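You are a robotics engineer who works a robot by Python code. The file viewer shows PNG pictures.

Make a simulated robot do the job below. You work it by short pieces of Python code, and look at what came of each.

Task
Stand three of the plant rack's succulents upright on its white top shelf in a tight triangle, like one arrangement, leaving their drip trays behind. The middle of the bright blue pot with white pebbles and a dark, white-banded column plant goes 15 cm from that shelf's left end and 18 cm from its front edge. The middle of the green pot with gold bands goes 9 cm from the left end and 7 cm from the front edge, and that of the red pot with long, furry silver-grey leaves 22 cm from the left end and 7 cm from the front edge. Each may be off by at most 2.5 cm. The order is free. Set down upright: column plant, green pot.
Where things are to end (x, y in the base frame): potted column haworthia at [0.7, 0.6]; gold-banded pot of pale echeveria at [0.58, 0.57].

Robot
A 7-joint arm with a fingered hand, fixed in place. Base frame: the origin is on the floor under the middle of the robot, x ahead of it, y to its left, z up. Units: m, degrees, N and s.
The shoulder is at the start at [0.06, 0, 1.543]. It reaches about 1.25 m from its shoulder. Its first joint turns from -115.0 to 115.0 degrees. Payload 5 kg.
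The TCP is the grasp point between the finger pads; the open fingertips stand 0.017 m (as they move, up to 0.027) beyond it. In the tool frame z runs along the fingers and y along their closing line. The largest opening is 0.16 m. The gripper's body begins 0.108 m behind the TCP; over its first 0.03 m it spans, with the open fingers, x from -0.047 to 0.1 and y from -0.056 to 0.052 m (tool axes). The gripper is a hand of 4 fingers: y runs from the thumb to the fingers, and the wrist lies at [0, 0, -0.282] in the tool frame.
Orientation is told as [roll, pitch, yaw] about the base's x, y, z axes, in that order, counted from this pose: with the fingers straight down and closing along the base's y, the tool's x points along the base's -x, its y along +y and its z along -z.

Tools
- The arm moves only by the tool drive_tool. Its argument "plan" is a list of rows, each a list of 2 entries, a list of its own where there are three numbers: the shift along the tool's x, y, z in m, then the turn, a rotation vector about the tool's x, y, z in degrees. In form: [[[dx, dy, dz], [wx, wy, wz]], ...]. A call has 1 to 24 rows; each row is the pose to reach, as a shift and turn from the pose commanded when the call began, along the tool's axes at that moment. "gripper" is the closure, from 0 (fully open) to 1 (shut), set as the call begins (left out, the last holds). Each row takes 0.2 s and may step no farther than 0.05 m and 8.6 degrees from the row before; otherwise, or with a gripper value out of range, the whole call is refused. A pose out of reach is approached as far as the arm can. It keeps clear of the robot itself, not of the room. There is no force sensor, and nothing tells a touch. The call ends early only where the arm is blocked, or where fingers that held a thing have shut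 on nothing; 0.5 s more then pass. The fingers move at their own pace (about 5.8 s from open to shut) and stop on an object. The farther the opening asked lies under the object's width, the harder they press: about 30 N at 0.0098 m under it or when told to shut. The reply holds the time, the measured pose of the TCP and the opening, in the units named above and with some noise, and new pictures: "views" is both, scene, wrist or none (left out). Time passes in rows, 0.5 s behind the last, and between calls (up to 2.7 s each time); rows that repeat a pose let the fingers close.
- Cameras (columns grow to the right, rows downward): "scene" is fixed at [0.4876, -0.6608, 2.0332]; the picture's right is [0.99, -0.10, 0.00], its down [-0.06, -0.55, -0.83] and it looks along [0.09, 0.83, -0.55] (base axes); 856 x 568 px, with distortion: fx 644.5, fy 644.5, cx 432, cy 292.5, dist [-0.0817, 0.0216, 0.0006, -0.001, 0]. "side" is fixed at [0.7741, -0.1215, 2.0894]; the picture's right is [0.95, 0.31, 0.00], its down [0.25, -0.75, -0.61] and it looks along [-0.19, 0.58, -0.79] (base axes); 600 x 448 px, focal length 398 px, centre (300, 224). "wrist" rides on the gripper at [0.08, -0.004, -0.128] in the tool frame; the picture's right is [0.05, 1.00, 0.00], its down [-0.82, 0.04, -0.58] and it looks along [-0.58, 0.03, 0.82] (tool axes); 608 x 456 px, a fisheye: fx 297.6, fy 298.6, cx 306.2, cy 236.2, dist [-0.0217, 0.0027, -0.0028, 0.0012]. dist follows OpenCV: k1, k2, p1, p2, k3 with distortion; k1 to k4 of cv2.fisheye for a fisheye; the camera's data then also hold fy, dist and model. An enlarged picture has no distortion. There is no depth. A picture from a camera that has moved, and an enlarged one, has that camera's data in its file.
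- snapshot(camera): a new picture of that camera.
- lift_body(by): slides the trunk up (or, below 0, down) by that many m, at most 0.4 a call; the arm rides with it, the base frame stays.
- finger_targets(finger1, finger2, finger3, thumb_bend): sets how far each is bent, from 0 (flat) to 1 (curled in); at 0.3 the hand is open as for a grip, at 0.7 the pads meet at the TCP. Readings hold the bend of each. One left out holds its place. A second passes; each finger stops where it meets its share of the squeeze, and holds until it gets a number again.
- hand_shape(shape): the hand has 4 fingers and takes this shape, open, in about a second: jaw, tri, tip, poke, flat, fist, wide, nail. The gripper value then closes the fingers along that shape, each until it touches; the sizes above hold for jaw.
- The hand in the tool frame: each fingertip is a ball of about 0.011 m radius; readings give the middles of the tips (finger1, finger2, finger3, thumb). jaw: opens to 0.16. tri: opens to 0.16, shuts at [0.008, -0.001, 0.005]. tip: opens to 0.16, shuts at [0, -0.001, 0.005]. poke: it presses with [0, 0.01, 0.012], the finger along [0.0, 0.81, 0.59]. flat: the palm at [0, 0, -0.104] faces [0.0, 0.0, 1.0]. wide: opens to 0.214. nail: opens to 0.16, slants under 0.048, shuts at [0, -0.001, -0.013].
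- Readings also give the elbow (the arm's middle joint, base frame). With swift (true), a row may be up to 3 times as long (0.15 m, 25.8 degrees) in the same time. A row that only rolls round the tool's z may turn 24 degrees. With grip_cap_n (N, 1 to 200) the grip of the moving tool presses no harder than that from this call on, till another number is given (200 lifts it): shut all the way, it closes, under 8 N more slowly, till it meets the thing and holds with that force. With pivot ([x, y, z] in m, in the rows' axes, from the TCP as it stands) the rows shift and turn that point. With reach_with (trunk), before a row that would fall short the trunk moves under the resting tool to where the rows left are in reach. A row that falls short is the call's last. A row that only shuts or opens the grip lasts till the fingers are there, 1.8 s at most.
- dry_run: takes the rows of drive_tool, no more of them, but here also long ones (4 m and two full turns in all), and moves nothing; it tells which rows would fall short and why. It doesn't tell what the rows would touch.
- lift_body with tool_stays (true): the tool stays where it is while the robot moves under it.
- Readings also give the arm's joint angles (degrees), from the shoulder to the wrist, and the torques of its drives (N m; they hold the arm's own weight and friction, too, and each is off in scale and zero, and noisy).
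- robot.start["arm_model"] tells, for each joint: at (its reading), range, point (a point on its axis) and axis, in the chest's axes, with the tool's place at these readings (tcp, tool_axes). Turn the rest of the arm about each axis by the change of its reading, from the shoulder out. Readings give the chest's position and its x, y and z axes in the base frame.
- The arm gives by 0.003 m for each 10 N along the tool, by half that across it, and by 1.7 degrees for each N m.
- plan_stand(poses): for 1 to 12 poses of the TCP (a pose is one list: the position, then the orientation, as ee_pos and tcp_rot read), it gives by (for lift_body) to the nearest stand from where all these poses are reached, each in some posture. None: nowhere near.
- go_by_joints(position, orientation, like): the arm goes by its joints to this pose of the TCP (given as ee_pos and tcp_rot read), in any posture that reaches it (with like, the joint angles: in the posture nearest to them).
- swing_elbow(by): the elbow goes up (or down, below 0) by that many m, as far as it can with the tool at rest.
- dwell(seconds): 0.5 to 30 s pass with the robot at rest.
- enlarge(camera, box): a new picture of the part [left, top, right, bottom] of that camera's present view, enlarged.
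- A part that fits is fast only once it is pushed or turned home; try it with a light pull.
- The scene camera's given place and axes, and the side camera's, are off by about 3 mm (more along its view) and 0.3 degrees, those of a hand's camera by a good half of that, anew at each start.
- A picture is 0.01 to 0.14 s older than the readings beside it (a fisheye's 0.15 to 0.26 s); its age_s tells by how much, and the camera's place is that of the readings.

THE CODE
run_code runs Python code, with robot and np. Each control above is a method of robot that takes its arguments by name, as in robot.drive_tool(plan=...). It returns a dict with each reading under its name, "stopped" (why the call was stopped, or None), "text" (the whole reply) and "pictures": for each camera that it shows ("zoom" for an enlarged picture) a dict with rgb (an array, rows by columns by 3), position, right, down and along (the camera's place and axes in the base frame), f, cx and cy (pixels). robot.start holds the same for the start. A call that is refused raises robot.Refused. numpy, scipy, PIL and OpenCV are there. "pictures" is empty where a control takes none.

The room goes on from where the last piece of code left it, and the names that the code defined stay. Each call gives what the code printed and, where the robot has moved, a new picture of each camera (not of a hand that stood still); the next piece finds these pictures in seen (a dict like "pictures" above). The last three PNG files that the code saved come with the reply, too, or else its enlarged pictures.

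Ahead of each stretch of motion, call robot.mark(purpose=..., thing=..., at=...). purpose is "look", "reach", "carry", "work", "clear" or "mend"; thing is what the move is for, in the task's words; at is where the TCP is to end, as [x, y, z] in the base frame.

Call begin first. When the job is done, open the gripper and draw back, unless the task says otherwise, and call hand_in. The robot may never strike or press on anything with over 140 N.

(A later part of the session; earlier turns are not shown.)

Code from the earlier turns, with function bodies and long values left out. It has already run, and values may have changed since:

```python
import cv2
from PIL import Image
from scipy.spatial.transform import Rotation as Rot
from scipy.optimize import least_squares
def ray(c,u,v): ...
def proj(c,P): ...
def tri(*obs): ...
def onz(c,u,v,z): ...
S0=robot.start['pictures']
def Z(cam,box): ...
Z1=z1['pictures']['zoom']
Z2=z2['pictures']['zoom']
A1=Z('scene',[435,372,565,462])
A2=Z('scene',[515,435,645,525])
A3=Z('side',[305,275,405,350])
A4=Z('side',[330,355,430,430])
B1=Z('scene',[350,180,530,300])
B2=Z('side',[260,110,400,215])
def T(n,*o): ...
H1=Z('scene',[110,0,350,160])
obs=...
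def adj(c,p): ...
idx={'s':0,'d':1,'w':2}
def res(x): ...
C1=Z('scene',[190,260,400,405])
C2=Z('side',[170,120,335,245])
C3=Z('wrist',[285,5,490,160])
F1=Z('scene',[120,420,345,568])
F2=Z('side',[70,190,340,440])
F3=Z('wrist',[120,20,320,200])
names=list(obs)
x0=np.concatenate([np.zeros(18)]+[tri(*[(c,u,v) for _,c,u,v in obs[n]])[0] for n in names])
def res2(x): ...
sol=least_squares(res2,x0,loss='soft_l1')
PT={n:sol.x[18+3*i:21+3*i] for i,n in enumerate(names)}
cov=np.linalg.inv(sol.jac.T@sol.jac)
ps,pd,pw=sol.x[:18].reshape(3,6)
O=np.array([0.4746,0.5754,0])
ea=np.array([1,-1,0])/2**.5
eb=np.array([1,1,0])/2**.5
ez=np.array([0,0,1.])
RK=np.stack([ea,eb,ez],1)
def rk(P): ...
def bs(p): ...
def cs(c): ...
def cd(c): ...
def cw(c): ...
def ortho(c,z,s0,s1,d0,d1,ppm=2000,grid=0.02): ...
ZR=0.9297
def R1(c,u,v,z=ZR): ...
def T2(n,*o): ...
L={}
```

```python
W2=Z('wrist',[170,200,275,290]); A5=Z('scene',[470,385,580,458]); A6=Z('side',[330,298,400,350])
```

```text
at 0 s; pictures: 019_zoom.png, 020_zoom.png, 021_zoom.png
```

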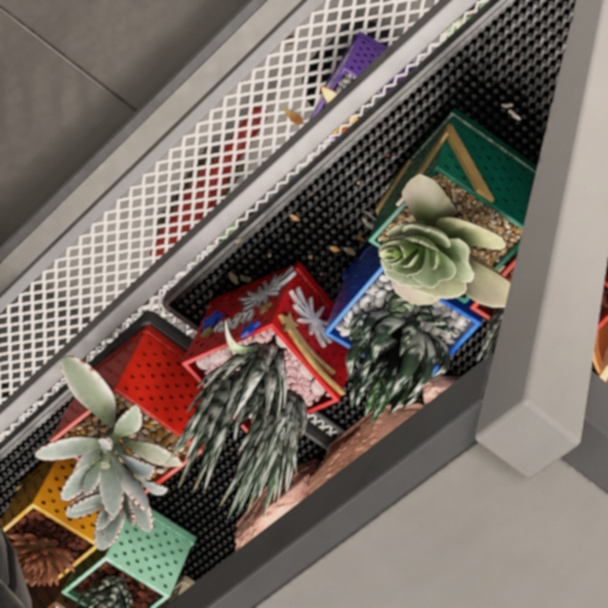

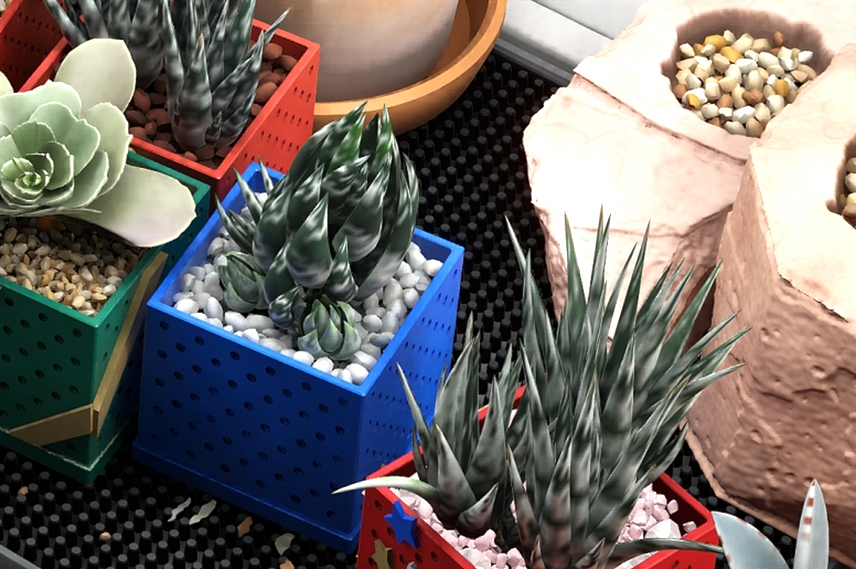

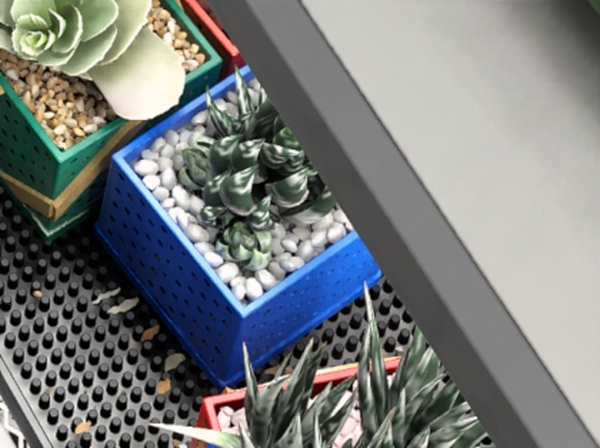

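```python
for a in[(386,108),(364,102),(412,165)]:
    for b in[(374,418),(395,410),(352,400),(420,400)]:T2(str((a,b)),(cs(A5),*a),(cw(W2),*b))
T2('leaf',(cs(A5),327,194),(cd(A6),257,165));T2('leaf left',(cs(A5),234,168),(cd(A6),237,67))
print([R1(cw(W2),*p) for p in[(326,333),(481,319),(369,241),(182,363),(273,321),(340,398)]])
for z in(.861,.9,.93,.95):print(z,[R1(cs(A5),*p,z) for p in[(524,140),(556,315),(575,72)]])
AM=robot.start['arm_model'];q0=np.array(AM['at']);AP=np.array(AM['point']);AX=np.array(AM['axis']);AX/=np.linalg.norm(AX,axis=1)[:,None];QR=np.array(AM['range'])
def fk(q,h):
    R=np.eye(3);t=np.zeros(3);pts=[]
    for i in range(7):
        pts.append(R@AP[i]+t)
        Ri=Rot.from_rotvec(AX[i]*np.radians(q[i]-q0[i])).as_matrix()
        t=R@(AP[i]-Ri@AP[i])+t;R=R@Ri
    c=np.array([0,0,h])
    return R@np.array(AM['tcp'])+t+c,R@np.array(AM['tool_axes']).T,np.array(pts)+c
def ik(p,R,h,qs,w=1e-4):
    def f(q):
        pp,RR,_=fk(q,h)
        return np.concatenate([(pp-p)*10,Rot.from_matrix(RR@R.T).as_rotvec()*3,w*(q-qs)])
    s=least_squares(f,np.clip(qs,QR[:,0]+.1,QR[:,1]-.1),bounds=(QR[:,0],QR[:,1]));return s.x,np.linalg.norm(s.fun[:6])
R0=np.diag([-1.,1,-1])
def R_of(rpy):return Rot.from_euler('xyz',rpy,degrees=True).as_matrix()@R0
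def rpy_of(R):return Rot.from_matrix(R@R0.T).as_euler('xyz',degrees=True)
def Rz(a):return Rot.from_euler('z',a,degrees=True).as_matrix()
def Rtop(yaw,phi):  # thumb at the back, tilt phi from vertical, wrist towards the front
    u=Rz(yaw)@ea;v=Rz(yaw)@eb;f=np.radians(phi)
    z=v*np.sin(f)-ez*np.cos(f);x=u;return np.stack([x,np.cross(z,x),z],1)
def Rfront(yaw,th): # camera up, thumb left, th below horizontal
    u=Rz(yaw)@ea;v=Rz(yaw)@eb;f=np.radians(th)
    z=v*np.cos(f)-ez*np.sin(f);y=u;return np.stack([np.cross(y,z),y,z],1)
for h in(.85,.9,.95):
    q,e=ik(bs([.33,.116,.92]),Rtop(7.5,0),h,np.array([-30,45,0,45,0,90,150.]));print(h,q,e);print(rk(fk(q,h)[2][3:6]))
    q,e=ik(bs([.35,-.08,1.0]),Rtop(7.5,35),h,q);print(q,e)
    q,e=ik(bs([.35,-.10,.95]),Rtop(7.5,0),h,q);print(q,e)
for h in(1.4,1.45,1.5):
    q,e=ik(bs([.147,.18,1.40]),Rtop(7.5,0),h,np.array([-40,45,0,45,0,90,150.]));print(h,q,e)
    for p,R in[([.2485,.07,.915],Rfront(5.7,10)),([.549,.04,.915],Rfront(-3,7)),([.2485,-.14,.95],Rfront(5.7,10)),([.15,-.14,1.2],Rfront(0,10)),([.09,-.1,1.45],Rfront(0,10)),([.09,.055,1.39],Rfront(0,10))]:
        q,e=ik(bs(p),R,h,np.array([-30,70,0,100,0,-60,90.]));print('  ',p,q,round(e,4))
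```

```text
((386, 108), (374, 418)) [0.3426 0.1252 1.001 ] [0.0012, 0.0012]
((386, 108), (395, 410)) [0.337  0.1348 0.9902] [0.0017, 0.0017]
((386, 108), (352, 400)) [0.3442 0.1124 1.0043] [0.0085, 0.0085]
((386, 108), (420, 400)) [0.33   0.1465 0.9769] [0.0025, 0.0025]
((364, 102), (374, 418)) [0.338  0.1218 1.0048] [0.0005, 0.0005]
((364, 102), (395, 410)) [0.3324 0.1313 0.9941] [0.0, 0.0]
((364, 102), (352, 400)) [0.3396 0.1092 1.008 ] [0.0068, 0.0068]
((364, 102), (420, 400)) [0.3254 0.1429 0.981 ] [0.0007, 0.0007]
((412, 165), (374, 418)) [0.3539 0.1288 0.9846] [0.0021, 0.0021]
((412, 165), (395, 410)) [0.3482 0.1387 0.9734] [0.0016, 0.0016]
((412, 165), (352, 400)) [0.3554 0.1159 0.988 ] [0.0054, 0.0054]
((412, 165), (420, 400)) [0.3413 0.1507 0.9597] [0.0008, 0.0008]
leaf [0.3401 0.1002 0.9835] [0.0001, 0.0001]
leaf left [0.2909 0.1277 0.9438] [0.0005, 0.0005]
[array([0.3675, 0.0854, 0.9297]), array([0.2829, 0.1458, 0.9297]), array([0.2889, 0.057 , 0.9297]), array([0.4592, 0.0372, 0.9297]), array([0.3854, 0.0559, 0.9297]), array([0.4049, 0.1272, 0.9297])]
0.861 [array([0.3149, 0.2772, 0.861 ]), array([0.3664, 0.2126, 0.861 ]), array([0.3108, 0.3178, 0.861 ])]
0.9 [array([0.3337, 0.2393, 0.9   ]), array([0.3835, 0.1768, 0.9   ]), array([0.3298, 0.2786, 0.9   ])]
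0.93 [array([0.3482, 0.2102, 0.93  ]), array([0.3967, 0.1494, 0.93  ]), array([0.3444, 0.2484, 0.93  ])]
0.95 [array([0.3579, 0.1908, 0.95  ]), array([0.4055, 0.131 , 0.95  ]), array([0.3541, 0.2283, 0.95  ])]
0.85 [-30.7538  44.8276  -1.3441  47.0728   0.9295  88.116  157.2698] 2.3557816919964433e-06
[[ 0.2093 -0.3299  1.1737]
 [ 0.2477 -0.1862  1.212 ]
 [ 0.3299  0.1159  1.2018]]
[-21.4779   4.0944  -5.9639 105.5757  29.6905  45.0811 126.6219] 3.86305180904463e-05
[-31.9793  17.5308 -10.8332  88.2971   3.3481  74.4968 148.2415] 1.6140058618380374e-05
0.9 [-30.8632  44.7736  -1.4597  53.3683   1.0193  81.8771 157.1825] 6.711250954693005e-06
[[ 0.2086 -0.33    1.2241]
 [ 0.248  -0.1832  1.246 ]
 [ 0.3299  0.1159  1.2018]]
[-19.8627   5.8094  -4.3233 110.0094  33.2045  39.8145 121.8976] 4.2754757559646854e-05
[-32.4015  18.8899 -11.3111  92.7709   3.886   68.7313 147.7724] 1.739017624183242e-05
0.95 [-30.9502  45.551   -1.5525  58.167    1.1207  76.3034 157.097 ] 9.839741775000544e-06
[[ 0.2091 -0.3257  1.2689]
 [ 0.2491 -0.1776  1.2759]
 [ 0.3299  0.1159  1.2018]]
[-17.0359   8.1264  -1.3121 113.866   37.492   34.6039 116.3504] 5.04298916681197e-05
[-32.574   20.7846 -11.5257  96.5798   4.5378  63.0985 147.222 ] 1.9527620899695795e-05
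1.4 [-43.9255  51.6682  -2.8655  43.0123   2.2379  85.3692 169.466 ] 4.486598504347235e-06
   [0.2485, 0.07, 0.915] [-29.9229  82.1652  -3.1849 100.8454 -21.5568 -83.9282  91.8444] 0.0
   [0.549, 0.04, 0.915] [-13.0025  86.7794 -13.0449  84.3686 -30.8275 -81.8514 105.8305] 0.0
   [0.2485, -0.14, 0.95] [ -25.9154   82.5893   -7.8124  125.4676  -28.1762 -108.3573   84.1115] 0.0
   [0.15, -0.14, 1.2] [ -50.9921   53.3     -13.1629  147.       -4.1867 -102.1783   99.2822] 0.3285
   [0.09, -0.1, 1.45] [-60.8418   4.5685 -11.7403 147.       5.3331 -50.1066  88.2908] 0.1733
   [0.09, 0.055, 1.39] [-40.3926  24.4317   8.5323 130.7273   4.5448 -55.1848  84.4642] 0.0
1.45 [-44.1462  52.0556  -3.1401  48.485    2.5004  79.5222 169.2583] 5.9917542549300805e-06
   [0.2485, 0.07, 0.915] [-30.3582  87.911   -3.6206  95.1386 -20.8947 -84.1127  92.3129] 0.0
   [0.549, 0.04, 0.915] [-13.0572  92.6543 -13.4528  78.1449 -29.4451 -81.4991 106.2587] 0.0
   [0.2485, -0.14, 0.95] [ -26.6248   88.3915   -7.9529  119.7719  -26.6938 -108.7216   84.9547] 0.0
   [0.15, -0.14, 1.2] [ -39.0339   58.0719   -1.2587  147.       -7.119  -105.5667   88.0313] 0.0778
   [0.09, -0.1, 1.45] [-71.8922  13.5201 -23.8396 147.       3.3889 -57.3091  94.2162] 0.2853
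   [0.09, 0.055, 1.39] [-40.5413  30.3671   8.3796 130.9242   3.9576 -61.2837  84.395 ] 0.0
1.5 [-44.3196  53.2523  -3.356   52.4466   2.7736  74.377  169.0615] 8.602917290921167e-06
   [0.2485, 0.07, 0.915] [-30.7481  93.7128  -4.0476  88.7498 -20.2025 -83.6872  92.9651] 0.0
   [0.549, 0.04, 0.915] [-12.9908  98.7778 -13.9762  70.9245 -28.0843 -80.4601 106.9834] 0.0
   [0.2485, -0.14, 0.95] [ -27.1813   93.9769   -8.0287  113.6346  -25.2435 -108.4024   85.9097] 0.0
   [0.15, -0.14, 1.2] [ -35.2585   64.9297    2.0354  144.0762   -8.8725 -108.3797   83.7741] 0.0
   [0.09, -0.1, 1.45] [-73.3051  23.7421 -25.6639 147.       3.2439 -66.7153  99.4547] 0.3309
   [0.09, 0.055, 1.39] [-40.7235  36.5643   8.1224 130.4048   3.3266 -66.928   84.3096] 0.0
at 0 s; pictures: none, as the robot has not moved
```

```python
CB=np.array([0.3265,0.1155]);YB=7.7
def pf(c,yaw,u,v,z):
    a=np.radians(yaw);return bs([c[0]+u*np.cos(a)-v*np.sin(a),c[1]+u*np.sin(a)+v*np.cos(a),z])
def show(r):
    global last;last=r
    print('t',r['time_s'],'stop',r['stopped'],'rk',rk(r['ee_pos']),'rot',r['tcp_rot'],'w',r['gripper_width'],'\n q',r['joint angles'],'h',r['chest position'][2],'bend',r['bend'],'\n tips',r['fingertips'],'\n tq',r['joint torques'])
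DROP=0.66
p0=pf(CB,YB,.003,-.255,1.015);Rp=Rtop(YB,36)
q,e=ik(p0+[0,0,DROP],Rp,1.5418,np.array([-12,0,0,112,38,42,112.]));print(q,e)
robot.mark(purpose='reach',thing='bright blue pot with the column plant',at=[float(x) for x in pf(CB,YB,.003,0,.922)])
r=robot.go_by_joints(position=(p0+[0,0,DROP]).tolist(),orientation=rpy_of(Rp).tolist(),like=q.tolist());show(r)
r=robot.lift_body(by=-0.4);show(r)
```

```text
[-11.378   -0.2017  -0.5803 112.9555  34.2059  44.2468 118.047 ] 3.7515458447545787e-06
t 5.1 stop None rk [ 0.3632 -0.1378  1.6751] rot [-36.0, -0.1, 142.9] w 0.1599 
 q [-18.3, -0.1, -7.7, 113.0, 34.5, 44.4, 117.5] h 1.5419 bend [0.3, 0.3, 0.3, 0.3] 
 tips [[0.03, 0.0898, 0.0058], [-0.0001, 0.09, 0.0058], [-0.03, 0.0901, 0.0062], [0.0, -0.0925, 0.003]] 
 tq [-0.23, -15.65, 0.17, -19.26, 0.39, -0.34, 0.04]
t 10.6 stop None rk [ 0.3643 -0.1365  1.2754] rot [-36.0, 0.0, 142.5] w 0.1599 
 q [-16.0, -0.3, -5.3, 113.0, 34.2, 44.2, 118.1] h 1.1423 bend [0.3, 0.3, 0.3, 0.3] 
 tips [[0.03, 0.0898, 0.0058], [-0.0001, 0.09, 0.0058], [-0.03, 0.0901, 0.0062], [0.0, -0.0925, 0.003]] 
 tq [0.06, -14.75, 0.51, -19.04, 0.43, -0.4, -0.17]
at 11 s; pictures: scene, wrist, side
```

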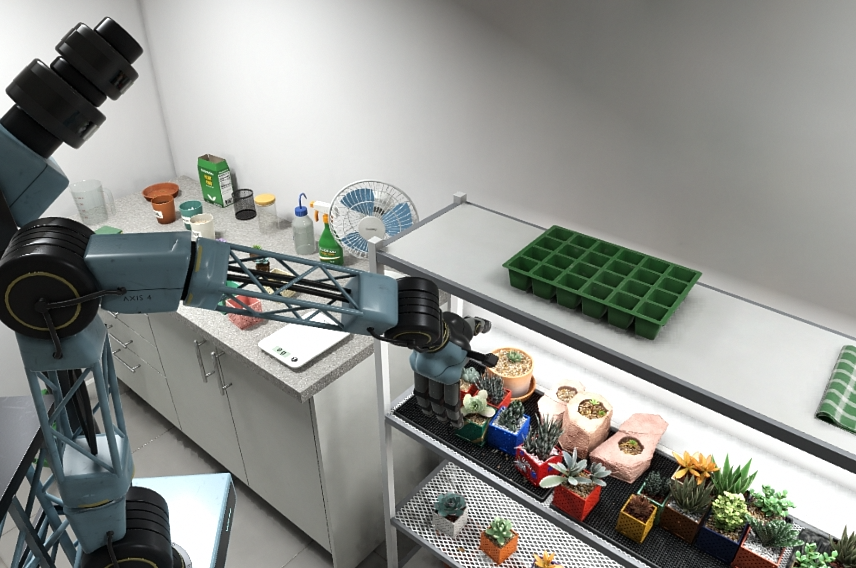

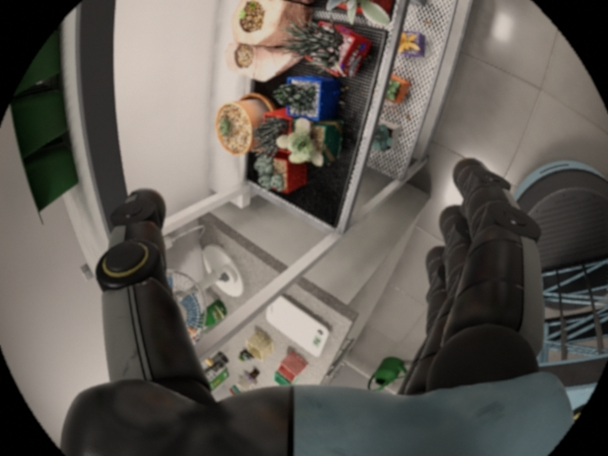

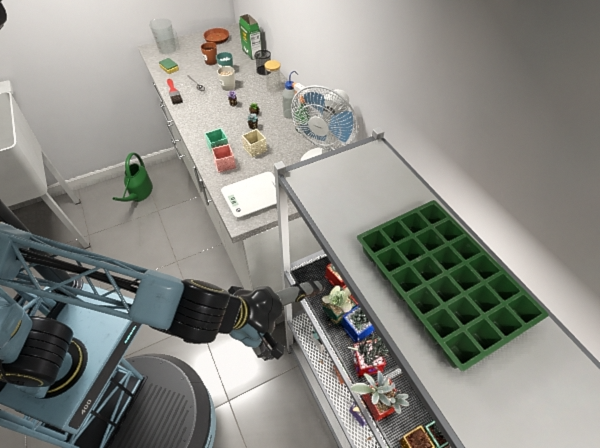

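```python
S1=seen
W3=Z('wrist',[225,25,385,185]); H3=Z('scene',[340,255,520,435]); H4=Z('side',[140,255,340,375])
r=robot.lift_body(by=-(DROP-0.4));show(r)
```

```text
t 14.3 stop None rk [ 0.3636 -0.1349  1.0148] rot [-36.0, 0.0, 142.5] w 0.1599 
 q [-19.9, -0.2, -9.1, 113.0, 34.2, 44.1, 118.2] h 0.8819 bend [0.3, 0.3, 0.3, 0.3] 
 tips [[0.03, 0.0898, 0.0058], [-0.0001, 0.09, 0.0058], [-0.03, 0.0901, 0.0062], [0.0, -0.0925, 0.003]] 
 tq [-0.03, -14.37, 0.5, -19.53, 0.57, -0.5, -0.03]
at 14 s; pictures: scene, wrist, side, 025_zoom.png, 026_zoom.png, 027_zoom.png
```

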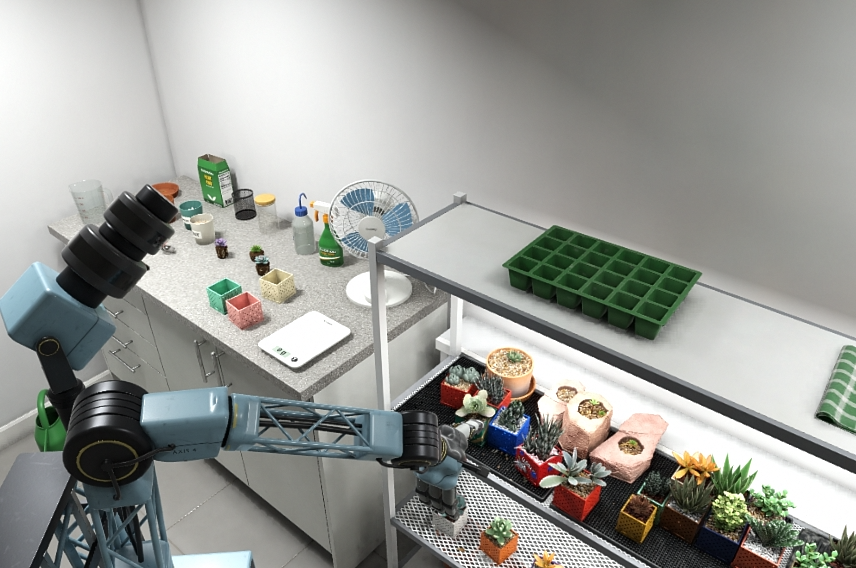

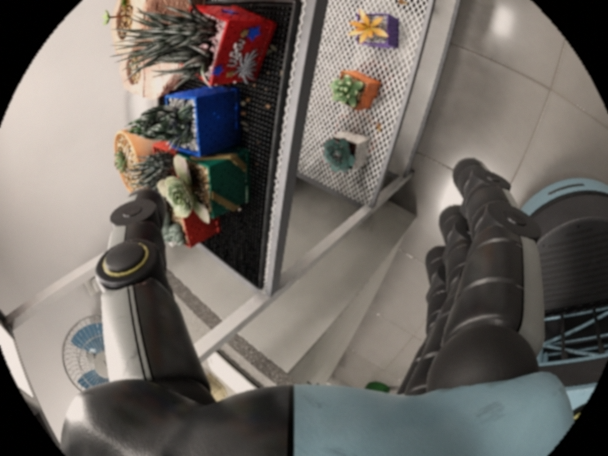

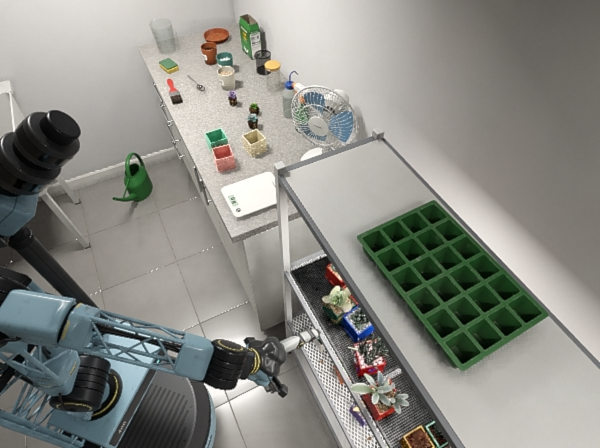

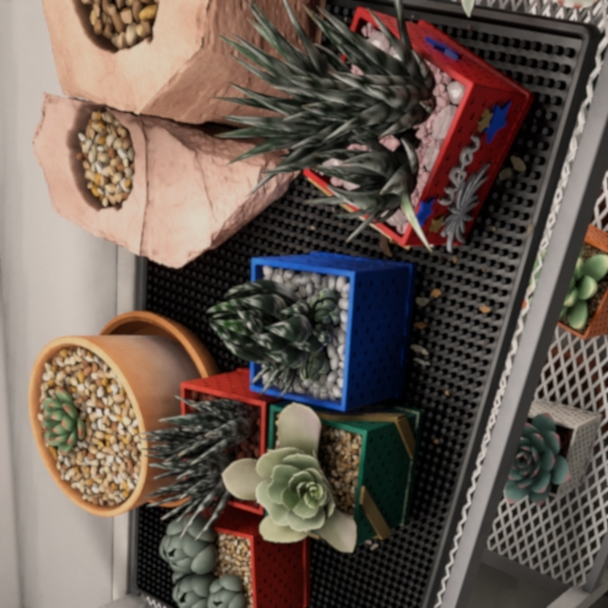

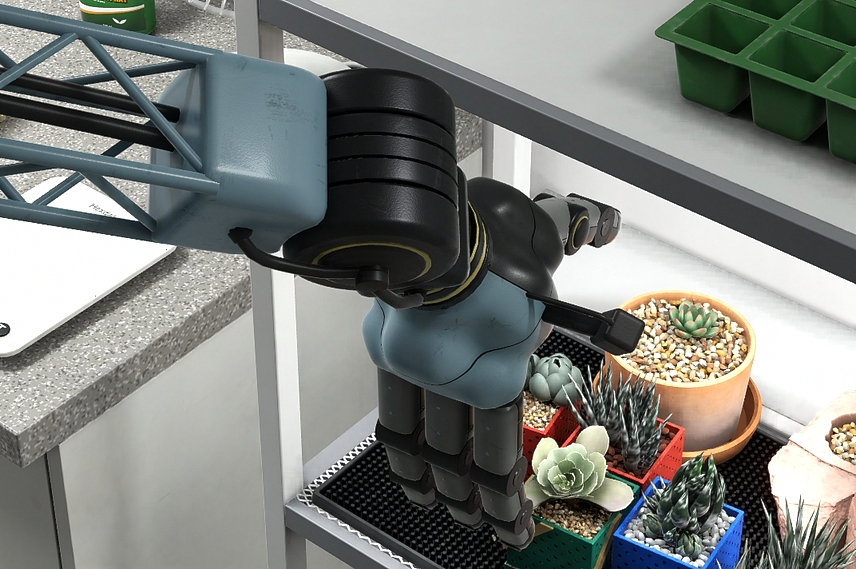

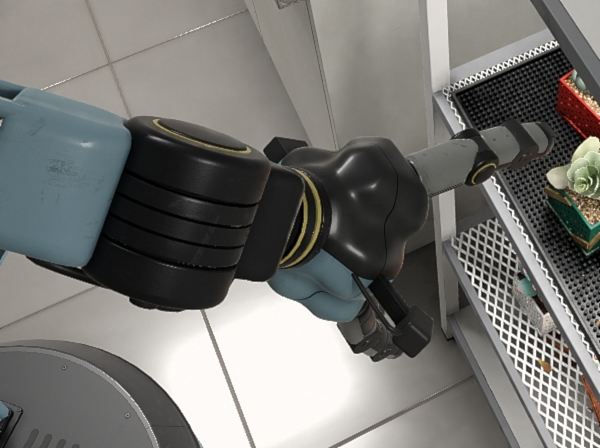

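```python
S2=seen
W4=Z('wrist',[105,0,285,180]); W5=Z('wrist',[135,110,265,240]); W6=Z('wrist',[0,280,110,400])
```

```text
at 14 s; pictures: 030_zoom.png, 031_zoom.png, 032_zoom.png
```

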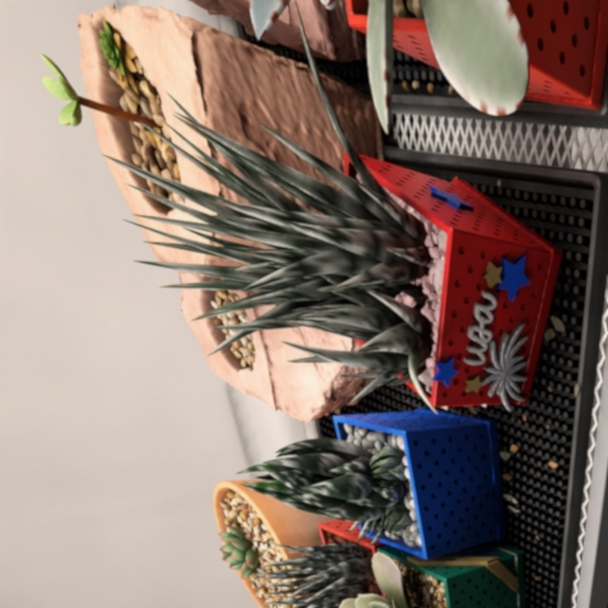

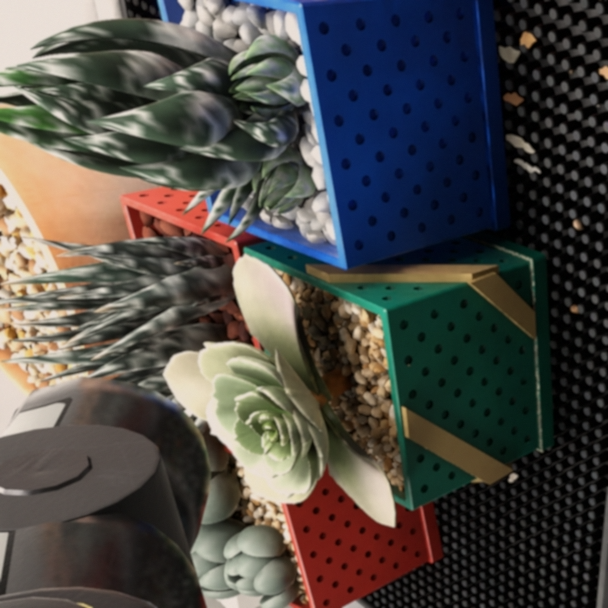

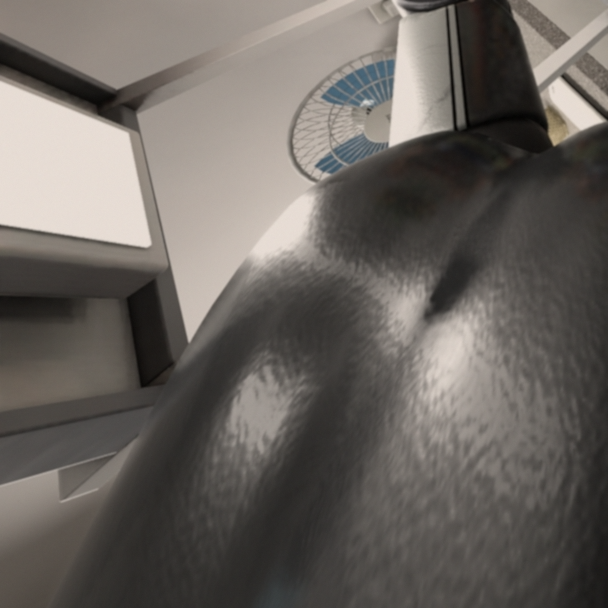

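```python
def adjw(c,p):
    M=np.stack([c['right'],c['down'],c['along']],1);return adj(c,np.concatenate([M@p[:3],M@p[3:]]))
obs['blueFL']+=[('w',W3,345,411),('w',W4,426,558),('w',W5,346,268)]
obs['blueFR']+=[('w',W3,355,271),('w',W4,410,430)]
obs['blueBR']=[('s',A5,464,248),('w',W3,252,258),('w',W4,333,416)]
obs['greenFR']+=[('w',W3,366,429),('w',W4,447,580),('w',W5,388,308)]
obs['greenBR']+=[('w',W3,270,404),('w',W5,243,246)]
obs['usaFR']+=[('w',W3,472,86),('w',W4,452,230)]
obs['usaBR']+=[('w',W3,358,6)]
obs['greenBaseFR']+=[('w',W3,420,410),('w',W5,546,252)]
obs['greenBaseFL']+=[('w',W5,552,445)]
names=list(obs)
def solve():
    global ps,pd,pw,PT,names,sol
    names=list(obs)
    x0=np.concatenate([np.zeros(18)]+[tri(*[(c,u,v) for _,c,u,v in obs[n]])[0] for n in names])
    def f(x):
        r=[];P={n:x[18+3*i:21+3*i] for i,n in enumerate(names)}
        for n in names:
            for k,c,u,v in obs[n]:
                cc=(adjw if k=='w' else adj)(c,x[6*idx[k]:6*idx[k]+6]);r+=list((proj(cc,P[n])[0]-[u,v])/(2. if k=='w' else 1.5))
        for j,s in enumerate((1,1,.6)):r+=list(x[6*j:6*j+3]/(.003*s))+list(x[6*j+3:6*j+6]/(np.radians(.25)*s))
        r+=[P[n][2]/.001 for n in('f1','f2','f3')]
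        for g in (['postFL','postFR','postBR','postBL','bFL','bFR','bBR','bBL'],['blueFL','blueFR','blueBR','greenFR','greenBR','redFR','usaFR','usaBR'],[n for n in names if n[:2] in('pk','gn','bg')]):
            zz=np.array([P[n][2] for n in g]);r+=list((zz-zz.mean())/.0007)
        return np.array(r)
    sol=least_squares(f,x0,loss='soft_l1');ps,pd,pw=sol.x[:18].reshape(3,6);PT={n:sol.x[18+3*i:21+3*i] for i,n in enumerate(names)}
    print(sol.cost,sol.x[:18].reshape(3,6))
solve()
def cw(c):return adjw(c,pw)
for n in names:
    if n[:2] not in('pk','gn','bg'):print(n,rk(PT[n]))
for z in(1.26,1.27,1.28,1.29,1.3,1.315):print(z,[R1(cw(W6),*p,z) for p in[(131,132),(150,246),(165,268)]])
o,d=ray(cw(W6),60,429);o=rk(o);d=d@RK;print('rail bottom',o+d*(-o[1]/d[1]))
for n,a,b in[('usa1',(222,38),(104,155)),('usa2',(216,99),(124,220)),('usa3',(214,136),(135,261)),('usa4',(231,162),(161,287)),('usa5',(246,194),(207,353)),('blue top',(209,316),(237,473)),('usa front',(432,252),(438,414)),('usa l',(347,241),(287,362))]:T2(n,(cw(W3),*a),(cw(W4),*b))
T2('stone corner',(cw(W3),176,268),(cs(A5),524,140))
print('wrist scale', np.dot(fk([-16.0,-0.3,-5.3,113.0,34.2,44.2,118.1],1.1423)[2][5]-H4['position'],H4['along'])/H4['f'],proj(cd(H4),fk([-16.0,-0.3,-5.3,113.0,34.2,44.2,118.1],1.1423)[2][5]),np.dot(fk([-16.0,-0.3,-5.3,113.0,34.2,44.2,118.1],1.1423)[2][5]-H3['position'],H3['along'])/H3['f'])
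```

```text
25.78502706333744 [[-0.0006 -0.0052  0.0056  0.0011 -0.0003  0.0004]
 [ 0.0011 -0.0022 -0.0059  0.0019  0.0018  0.0002]
 [-0.0001  0.0005  0.0003  0.0011  0.0049 -0.    ]]
postFL [-0.0009  0.0009  1.3564]
postFR [0.0215 0.0004 1.3565]
postBR [0.0228 0.0233 1.3564]
postBL [-0.0002  0.0241  1.3563]
bFL [-0.0005  0.3075  1.3564]
bFR [0.0218 0.3064 1.3566]
bBR [0.0228 0.33   1.3564]
bBL [0.0003 0.3305 1.3565]
blueFL [0.2937 0.0766 0.9252]
blueFR [0.3668 0.0871 0.9248]
blueBaseFL [0.2932 0.0757 0.8597]
greenFR [0.2869 0.0587 0.9247]
greenBR [0.2796 0.1322 0.9252]
greenBaseFR [0.2882 0.0589 0.8556]
greenBaseFL [0.2123 0.0494 0.8582]
redFR [0.5836 0.0205 0.9249]
redBaseFR [0.5855 0.0199 0.8549]
usaFR [0.4571 0.0399 0.9251]
usaBR [0.4767 0.1107 0.9253]
T [-0.2529 -0.0569  0.9276]
f1 [-0.8096 -0.3704 -0.0001]
f2 [-0.358 -0.367 -0.   ]
f3 [ 0.0939 -0.368  -0.    ]
blueBR [0.3577 0.16   0.925 ]
1.26 [array([0.1333, 0.1413, 1.26  ]), array([0.1375, 0.0379, 1.26  ]), array([0.1299, 0.023 , 1.26  ])]
1.27 [array([0.1101, 0.166 , 1.27  ]), array([0.1147, 0.055 , 1.27  ]), array([0.1065, 0.039 , 1.27  ])]
1.28 [array([0.087 , 0.1906, 1.28  ]), array([0.0918, 0.0722, 1.28  ]), array([0.0831, 0.0551, 1.28  ])]
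1.29 [array([0.0639, 0.2152, 1.29  ]), array([0.069 , 0.0893, 1.29  ]), array([0.0598, 0.0711, 1.29  ])]
1.3 [array([0.0407, 0.2398, 1.3   ]), array([0.0462, 0.1064, 1.3   ]), array([0.0364, 0.0872, 1.3   ])]
1.315 [array([0.006 , 0.2767, 1.315 ]), array([0.0119, 0.1321, 1.315 ]), array([0.0013, 0.1113, 1.315 ])]
rail bottom [0.0924 0.     1.3158]
usa1 [0.456  0.1177 1.0167] [0.0013, 0.0013]
usa2 [0.4365 0.1185 1.0169] [0.0032, 0.0032]
usa3 [0.4237 0.1171 1.0183] [0.0039, 0.0039]
usa4 [0.4162 0.1083 1.0153] [0.0047, 0.0047]
usa5 [0.3997 0.1036 1.0075] [0.0, 0.0]
blue top [0.3407 0.1266 1.0011] [0.0012, 0.0012]
usa front [0.3896 0.0316 0.944 ] [0.0003, 0.0003]
usa l [0.3997 0.0469 1.0019] [0.0075, 0.0075]
stone corner [0.3276 0.255  0.8859] [0.0022, 0.0022]
wrist scale 0.0005286438991226432 [[170.7713 206.7806]] 0.0004529648716353971
at 14 s; pictures: none, as the robot has not moved
```

```python
from scipy.interpolate import PchipInterpolator
ZR=0.925;CB=np.array([0.3257,0.1183])
cmd=[p0.copy(),Rp.copy()]
def rows_of(poses):
    p,R=cmd
    return [[(R.T@(P-p)).tolist(),np.degrees(Rot.from_matrix(R.T@Q).as_rotvec()).tolist()] for P,Q in poses]
def steps(poses):
    ps_=[tuple(cmd)]+list(poses)
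    return max(np.linalg.norm(a[0]-b[0]) for a,b in zip(ps_,ps_[1:])),max(np.degrees(Rot.from_matrix(a[1].T@b[1]).magnitude()) for a,b in zip(ps_,ps_[1:]))
def drive(poses,**k):
    r=robot.drive_tool(plan=rows_of(poses),**k);show(r)
    if r['stopped']: print(r['text']);cmd[:]=[np.array(r['ee_pos']),R_of(r['tcp_rot'])]
    else: cmd[:]=[poses[-1][0].copy(),poses[-1][1].copy()]
    print(' err rk',(np.array(r['ee_pos'])-poses[-1][0])@RK,np.degrees(Rot.from_matrix(R_of(r['tcp_rot'])@poses[-1][1].T).as_rotvec())@RK)
    return r
def spl(ts,keys):
    ts=list(ts);keys=[list(k) for k in keys]
    f=PchipInterpolator([ts[0]-1]+ts+[ts[-1]+1],np.array([keys[0]]+keys+[keys[-1]]),axis=0);return f(np.arange(ts[0]+1,ts[-1]+1))
K=spl([0,10,14,20],[[.003,-.2575,1.015,36],[.003,-.07,1.004,36],[.003,-.025,.996,32],[.003,-.008,.970,18]])
poses=[(pf(CB,YB,*k[:3]),Rtop(YB,k[3])) for k in K]
K2=spl([0,2,4],[[.003,-.008,.970,18],[.003,-.002,.945,8],[.003,0,.919,0]])
print(steps(poses));d=robot.dry_run(plan=rows_of(poses+[(pf(CB,YB,*k[:3]),Rtop(YB,k[3])) for k in K2]));print(d['text'],d.keys())
```

```text
(np.float64(0.025206257072674716), np.float64(3.1809764309764326))
every row is in reach
fingertips at the last pose, as now bent (base frame): [[0.76, 0.337, 0.913], [0.736, 0.355, 0.913], [0.713, 0.373, 0.913], [0.847, 0.5, 0.915]] dict_keys(['stopped', 'text', 'every row is in reach', 'fingertips at the last pose, as now bent (base frame)', 'pictures'])
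at 14 s; pictures: scene, wrist, side
```

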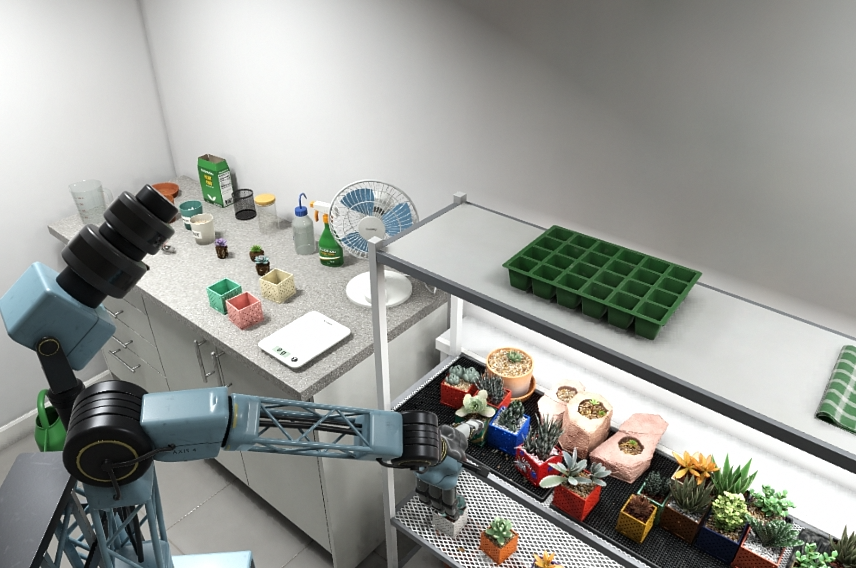

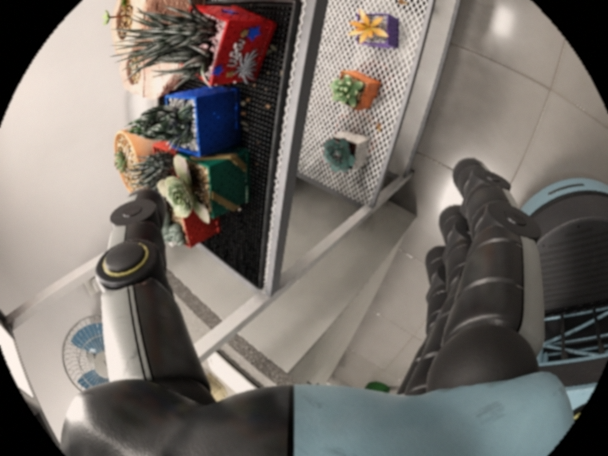

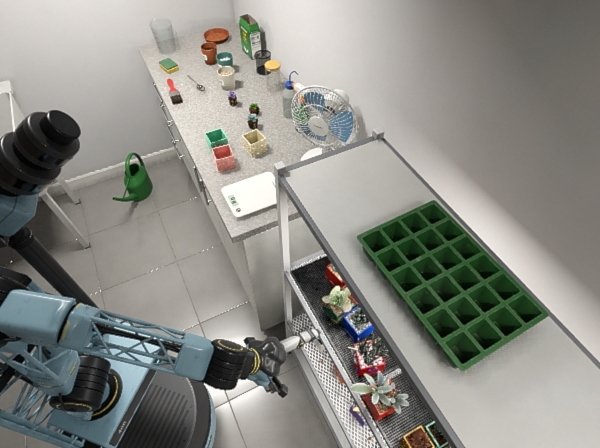

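```python
def cmd_from_dry():
    d=robot.dry_run(plan=[[[0,0,0],[0,0,0]]]);W=np.array(d['fingertips at the last pose, as now bent (base frame)']);Tt=np.array(last['fingertips'])
    return (W-(cmd[0]+Tt@cmd[1].T)).mean(0)
off=cmd_from_dry();print(off@RK)
cmd[0]=cmd[0]+off
robot.mark(purpose='reach',thing='bright blue pot with the column plant',at=[float(x) for x in pf(CB,YB,.003,0,.919)])
r=drive(poses,gripper=0.375)
W7=Z('wrist',[150,110,470,400]);A7=Z('scene',[440,340,600,480])
```

```text
[ 0.0001  0.0002 -0.0005]
t 18.8 stop None rk [0.3293 0.1104 0.9708] rot [-18.1, 0.1, 142.8] w 0.0978 
 q [-26.3, 31.6, 2.1, 69.6, 7.1, 62.5, 152.9] h 0.882 bend [0.45, 0.45, 0.45, 0.46] 
 tips [[0.0294, 0.0594, 0.006], [0.0004, 0.0601, 0.0064], [-0.0306, 0.0602, 0.0066], [0.0001, -0.0627, 0.0038]] 
 tq [-0.81, -31.52, 0.58, -19.93, 0.24, -0.4, -0.13]
 err rk [-0.0004 -0.0004  0.0008] [ 0.1126 -0.0856  0.1001]
at 19 s; pictures: scene, wrist, side, 037_zoom.png, 038_zoom.png
```

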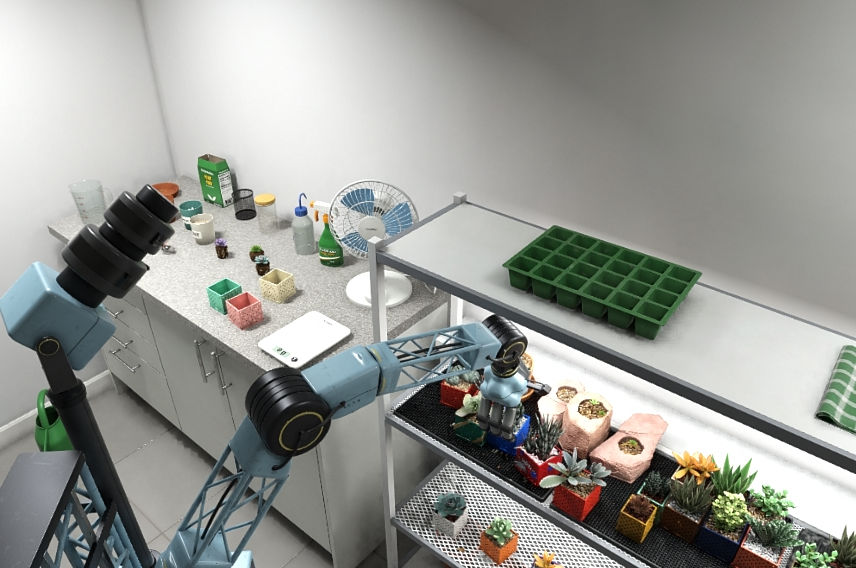

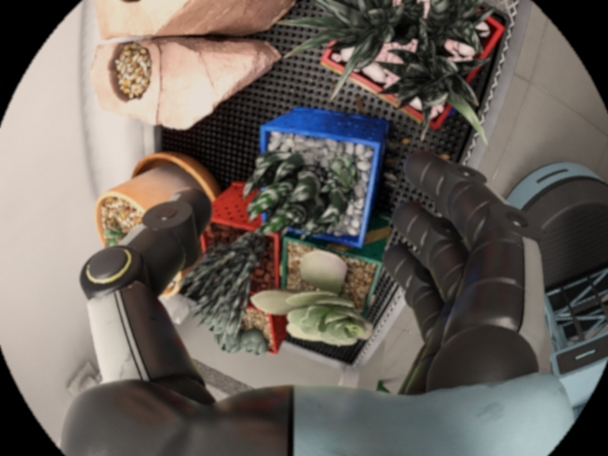

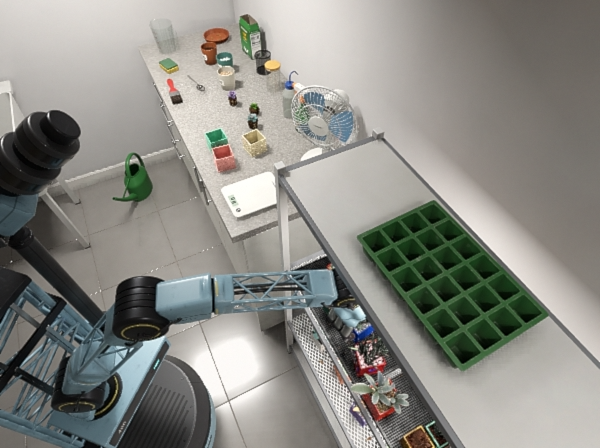

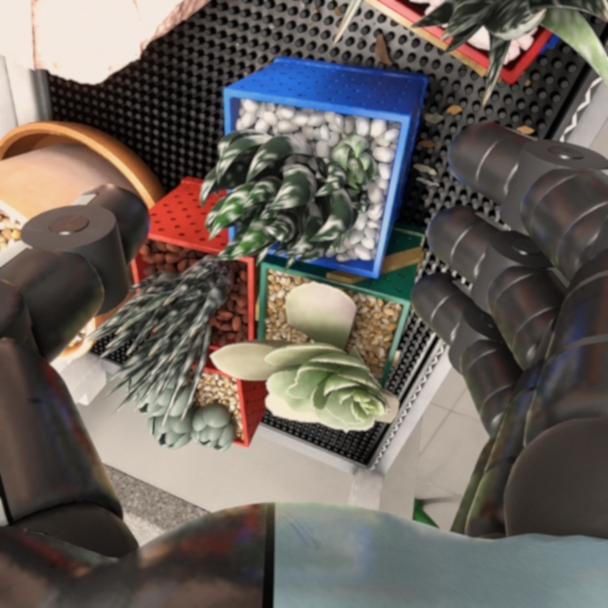

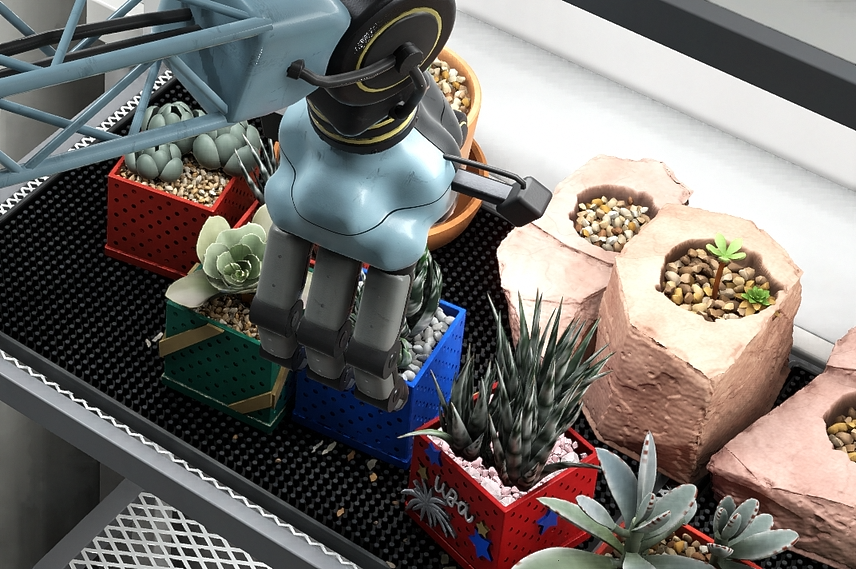

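```python
S3=seen
obs['blueFL']+=[('w',W7,377,278)];obs['blueFR']+=[('w',W7,409,116)];obs['blueBR']+=[('w',W7,223,89)];obs['greenFR']+=[('w',W7,412,304)];obs['greenBR']+=[('w',W7,261,263)]
solve()
for n in names:
    if n[:2] in('bl','gr','re','us'):print(n,rk(PT[n]))
def intool(c,u,v,x,r):
    o,d=ray(cw(c),u,v);R=R_of(r['tcp_rot']);o=R.T@(o-r['ee_pos']);d=R.T@d;return o+d*(x-o[0])/d[0]
print('thumb joints',intool(S3['wrist'],171,213,.014,last),intool(S3['wrist'],107,265,.016,last),'outer',intool(S3['wrist'],81,272,.016,last))
print('finger joints',intool(S3['wrist'],463,172,.042,last),intool(S3['wrist'],512,218,.043,last))
def fitcirc(views,x0):
    def f(x):
        return [np.linalg.norm(R1(c,u,v,x[2])[:2]-x[:2])-x[3] for c,pts in views for u,v in pts]
    s=least_squares(f,x0);return s.x,np.abs(s.fun).max()
print('terracotta',fitcirc([(cs(Z1),[(306,80),(370,45),(434,88),(372,127)]),(cw(W3),[(29,400),(70,336),(149,450),(108,516)])],[.24,.25,.98,.06]))
for n,a,b in[('usa a',(602,206),(135,261)),('usa b',(648,224),(124,220)),('usa c',(566,213),(161,287)),('usa d',(721,263),(104,155))]:T2(n,(cs(A5),*a),(cw(W4),*b))
o,d=ray(cs(H1),294,261);P=o+d*(0.636-o[1])/d[1];print('cam bottom',P-robot.start['ee_pos'])
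o,d=ray(cs(H1),561,445);P=o+d*(0.730-o[1])/d[1];print('tip bottom',P-robot.start['ee_pos'])
```

```text
27.409179286753307 [[-0.0004 -0.0045  0.0056  0.001  -0.001   0.0012]
 [ 0.0007 -0.0018 -0.0058  0.0019  0.0011  0.0011]
 [-0.001   0.0002  0.0002  0.0004  0.0055 -0.0006]]
blueFL [0.2938 0.0766 0.9261]
blueFR [0.3669 0.087  0.9258]
blueBaseFL [0.2933 0.0757 0.8607]
greenFR [0.2872 0.0583 0.926 ]
greenBR [0.2796 0.1322 0.9261]
greenBaseFR [0.2883 0.059  0.8565]
greenBaseFL [0.2124 0.0494 0.859 ]
redFR [0.5835 0.0208 0.9259]
redBaseFR [0.5854 0.0201 0.8561]
usaFR [0.457 0.04  0.926]
usaBR [0.4765 0.1109 0.9263]
blueBR [0.3574 0.1602 0.9258]
thumb joints [ 0.014  -0.0622 -0.0182] [ 0.016  -0.0741 -0.0587] outer [ 0.016  -0.0845 -0.0641]
finger joints [ 0.042   0.0665 -0.0188] [ 0.043   0.0668 -0.0579]
terracotta (array([0.2178, 0.2803, 0.9489, 0.0636]), np.float64(0.0010281476529732658))
usa a [0.4268 0.1107 1.0216] [0.0014, 0.0014]
usa b [0.439  0.1157 1.0188] [0.0007, 0.0007]
usa c [0.4194 0.1045 1.0182] [0.0021, 0.0021]
usa d [0.4589 0.1207 1.015 ] [0.0021, 0.0021]
cam bottom [-0.0886 -0.0043  0.1225]
tip bottom [ 0.0302  0.0897 -0.0203]
at 19 s; pictures: none, as the robot has not moved
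```

```python
CB=np.array([0.3256,0.1184]);ZR=.926
K=spl([0,4,8],[[.003,-.008,.970,18],[.0025,-.001,.943,7],[.002,-.0005,.911,0]])
r=drive([(pf(CB,YB,*k[:3]),Rtop(YB,k[3])) for k in K])
if not r['stopped']:
    r=drive([tuple(cmd)],gripper=1.0,grip_cap_n=20)
W8=Z('wrist',[150,110,470,400]);A8=Z('scene',[455,385,585,472])
```

```text
t 20.8 stop None rk [0.3264 0.1191 0.9099] rot [-0.1, 0.0, 142.8] w 0.0978 
 q [-27.5, 45.0, 6.5, 52.1, -4.6, 83.0, 159.9] h 0.8822 bend [0.45, 0.45, 0.45, 0.46] 
 tips [[0.0294, 0.0594, 0.006], [0.0004, 0.0601, 0.0064], [-0.0306, 0.0602, 0.0066], [0.0001, -0.0627, 0.0038]] 
 tq [-1.29, -37.08, 1.65, -19.17, -0.08, 0.02, -0.08]
 err rk [-0.0012  0.0009 -0.0011] [0.0991 0.0135 0.1   ]
t 22.8 stop None rk [0.3265 0.1189 0.9095] rot [-0.1, 0.0, 142.8] w 0.0698 
 q [-27.4, 45.0, 6.5, 52.2, -4.5, 83.0, 159.9] h 0.8821 bend [0.53, 0.53, 0.53, 0.52] 
 tips [[0.03, 0.0444, 0.0059], [-0.0003, 0.0452, 0.006], [-0.0301, 0.0454, 0.0059], [-0.0007, -0.0482, 0.0041]] 
 tq [-1.93, -36.69, 0.97, -19.58, 0.06, -0.16, 0.03]
 err rk [-0.0011  0.0008 -0.0015] [0.0991 0.0135 0.1   ]
at 23 s; pictures: scene, wrist, side, 042_zoom.png, 043_zoom.png
```

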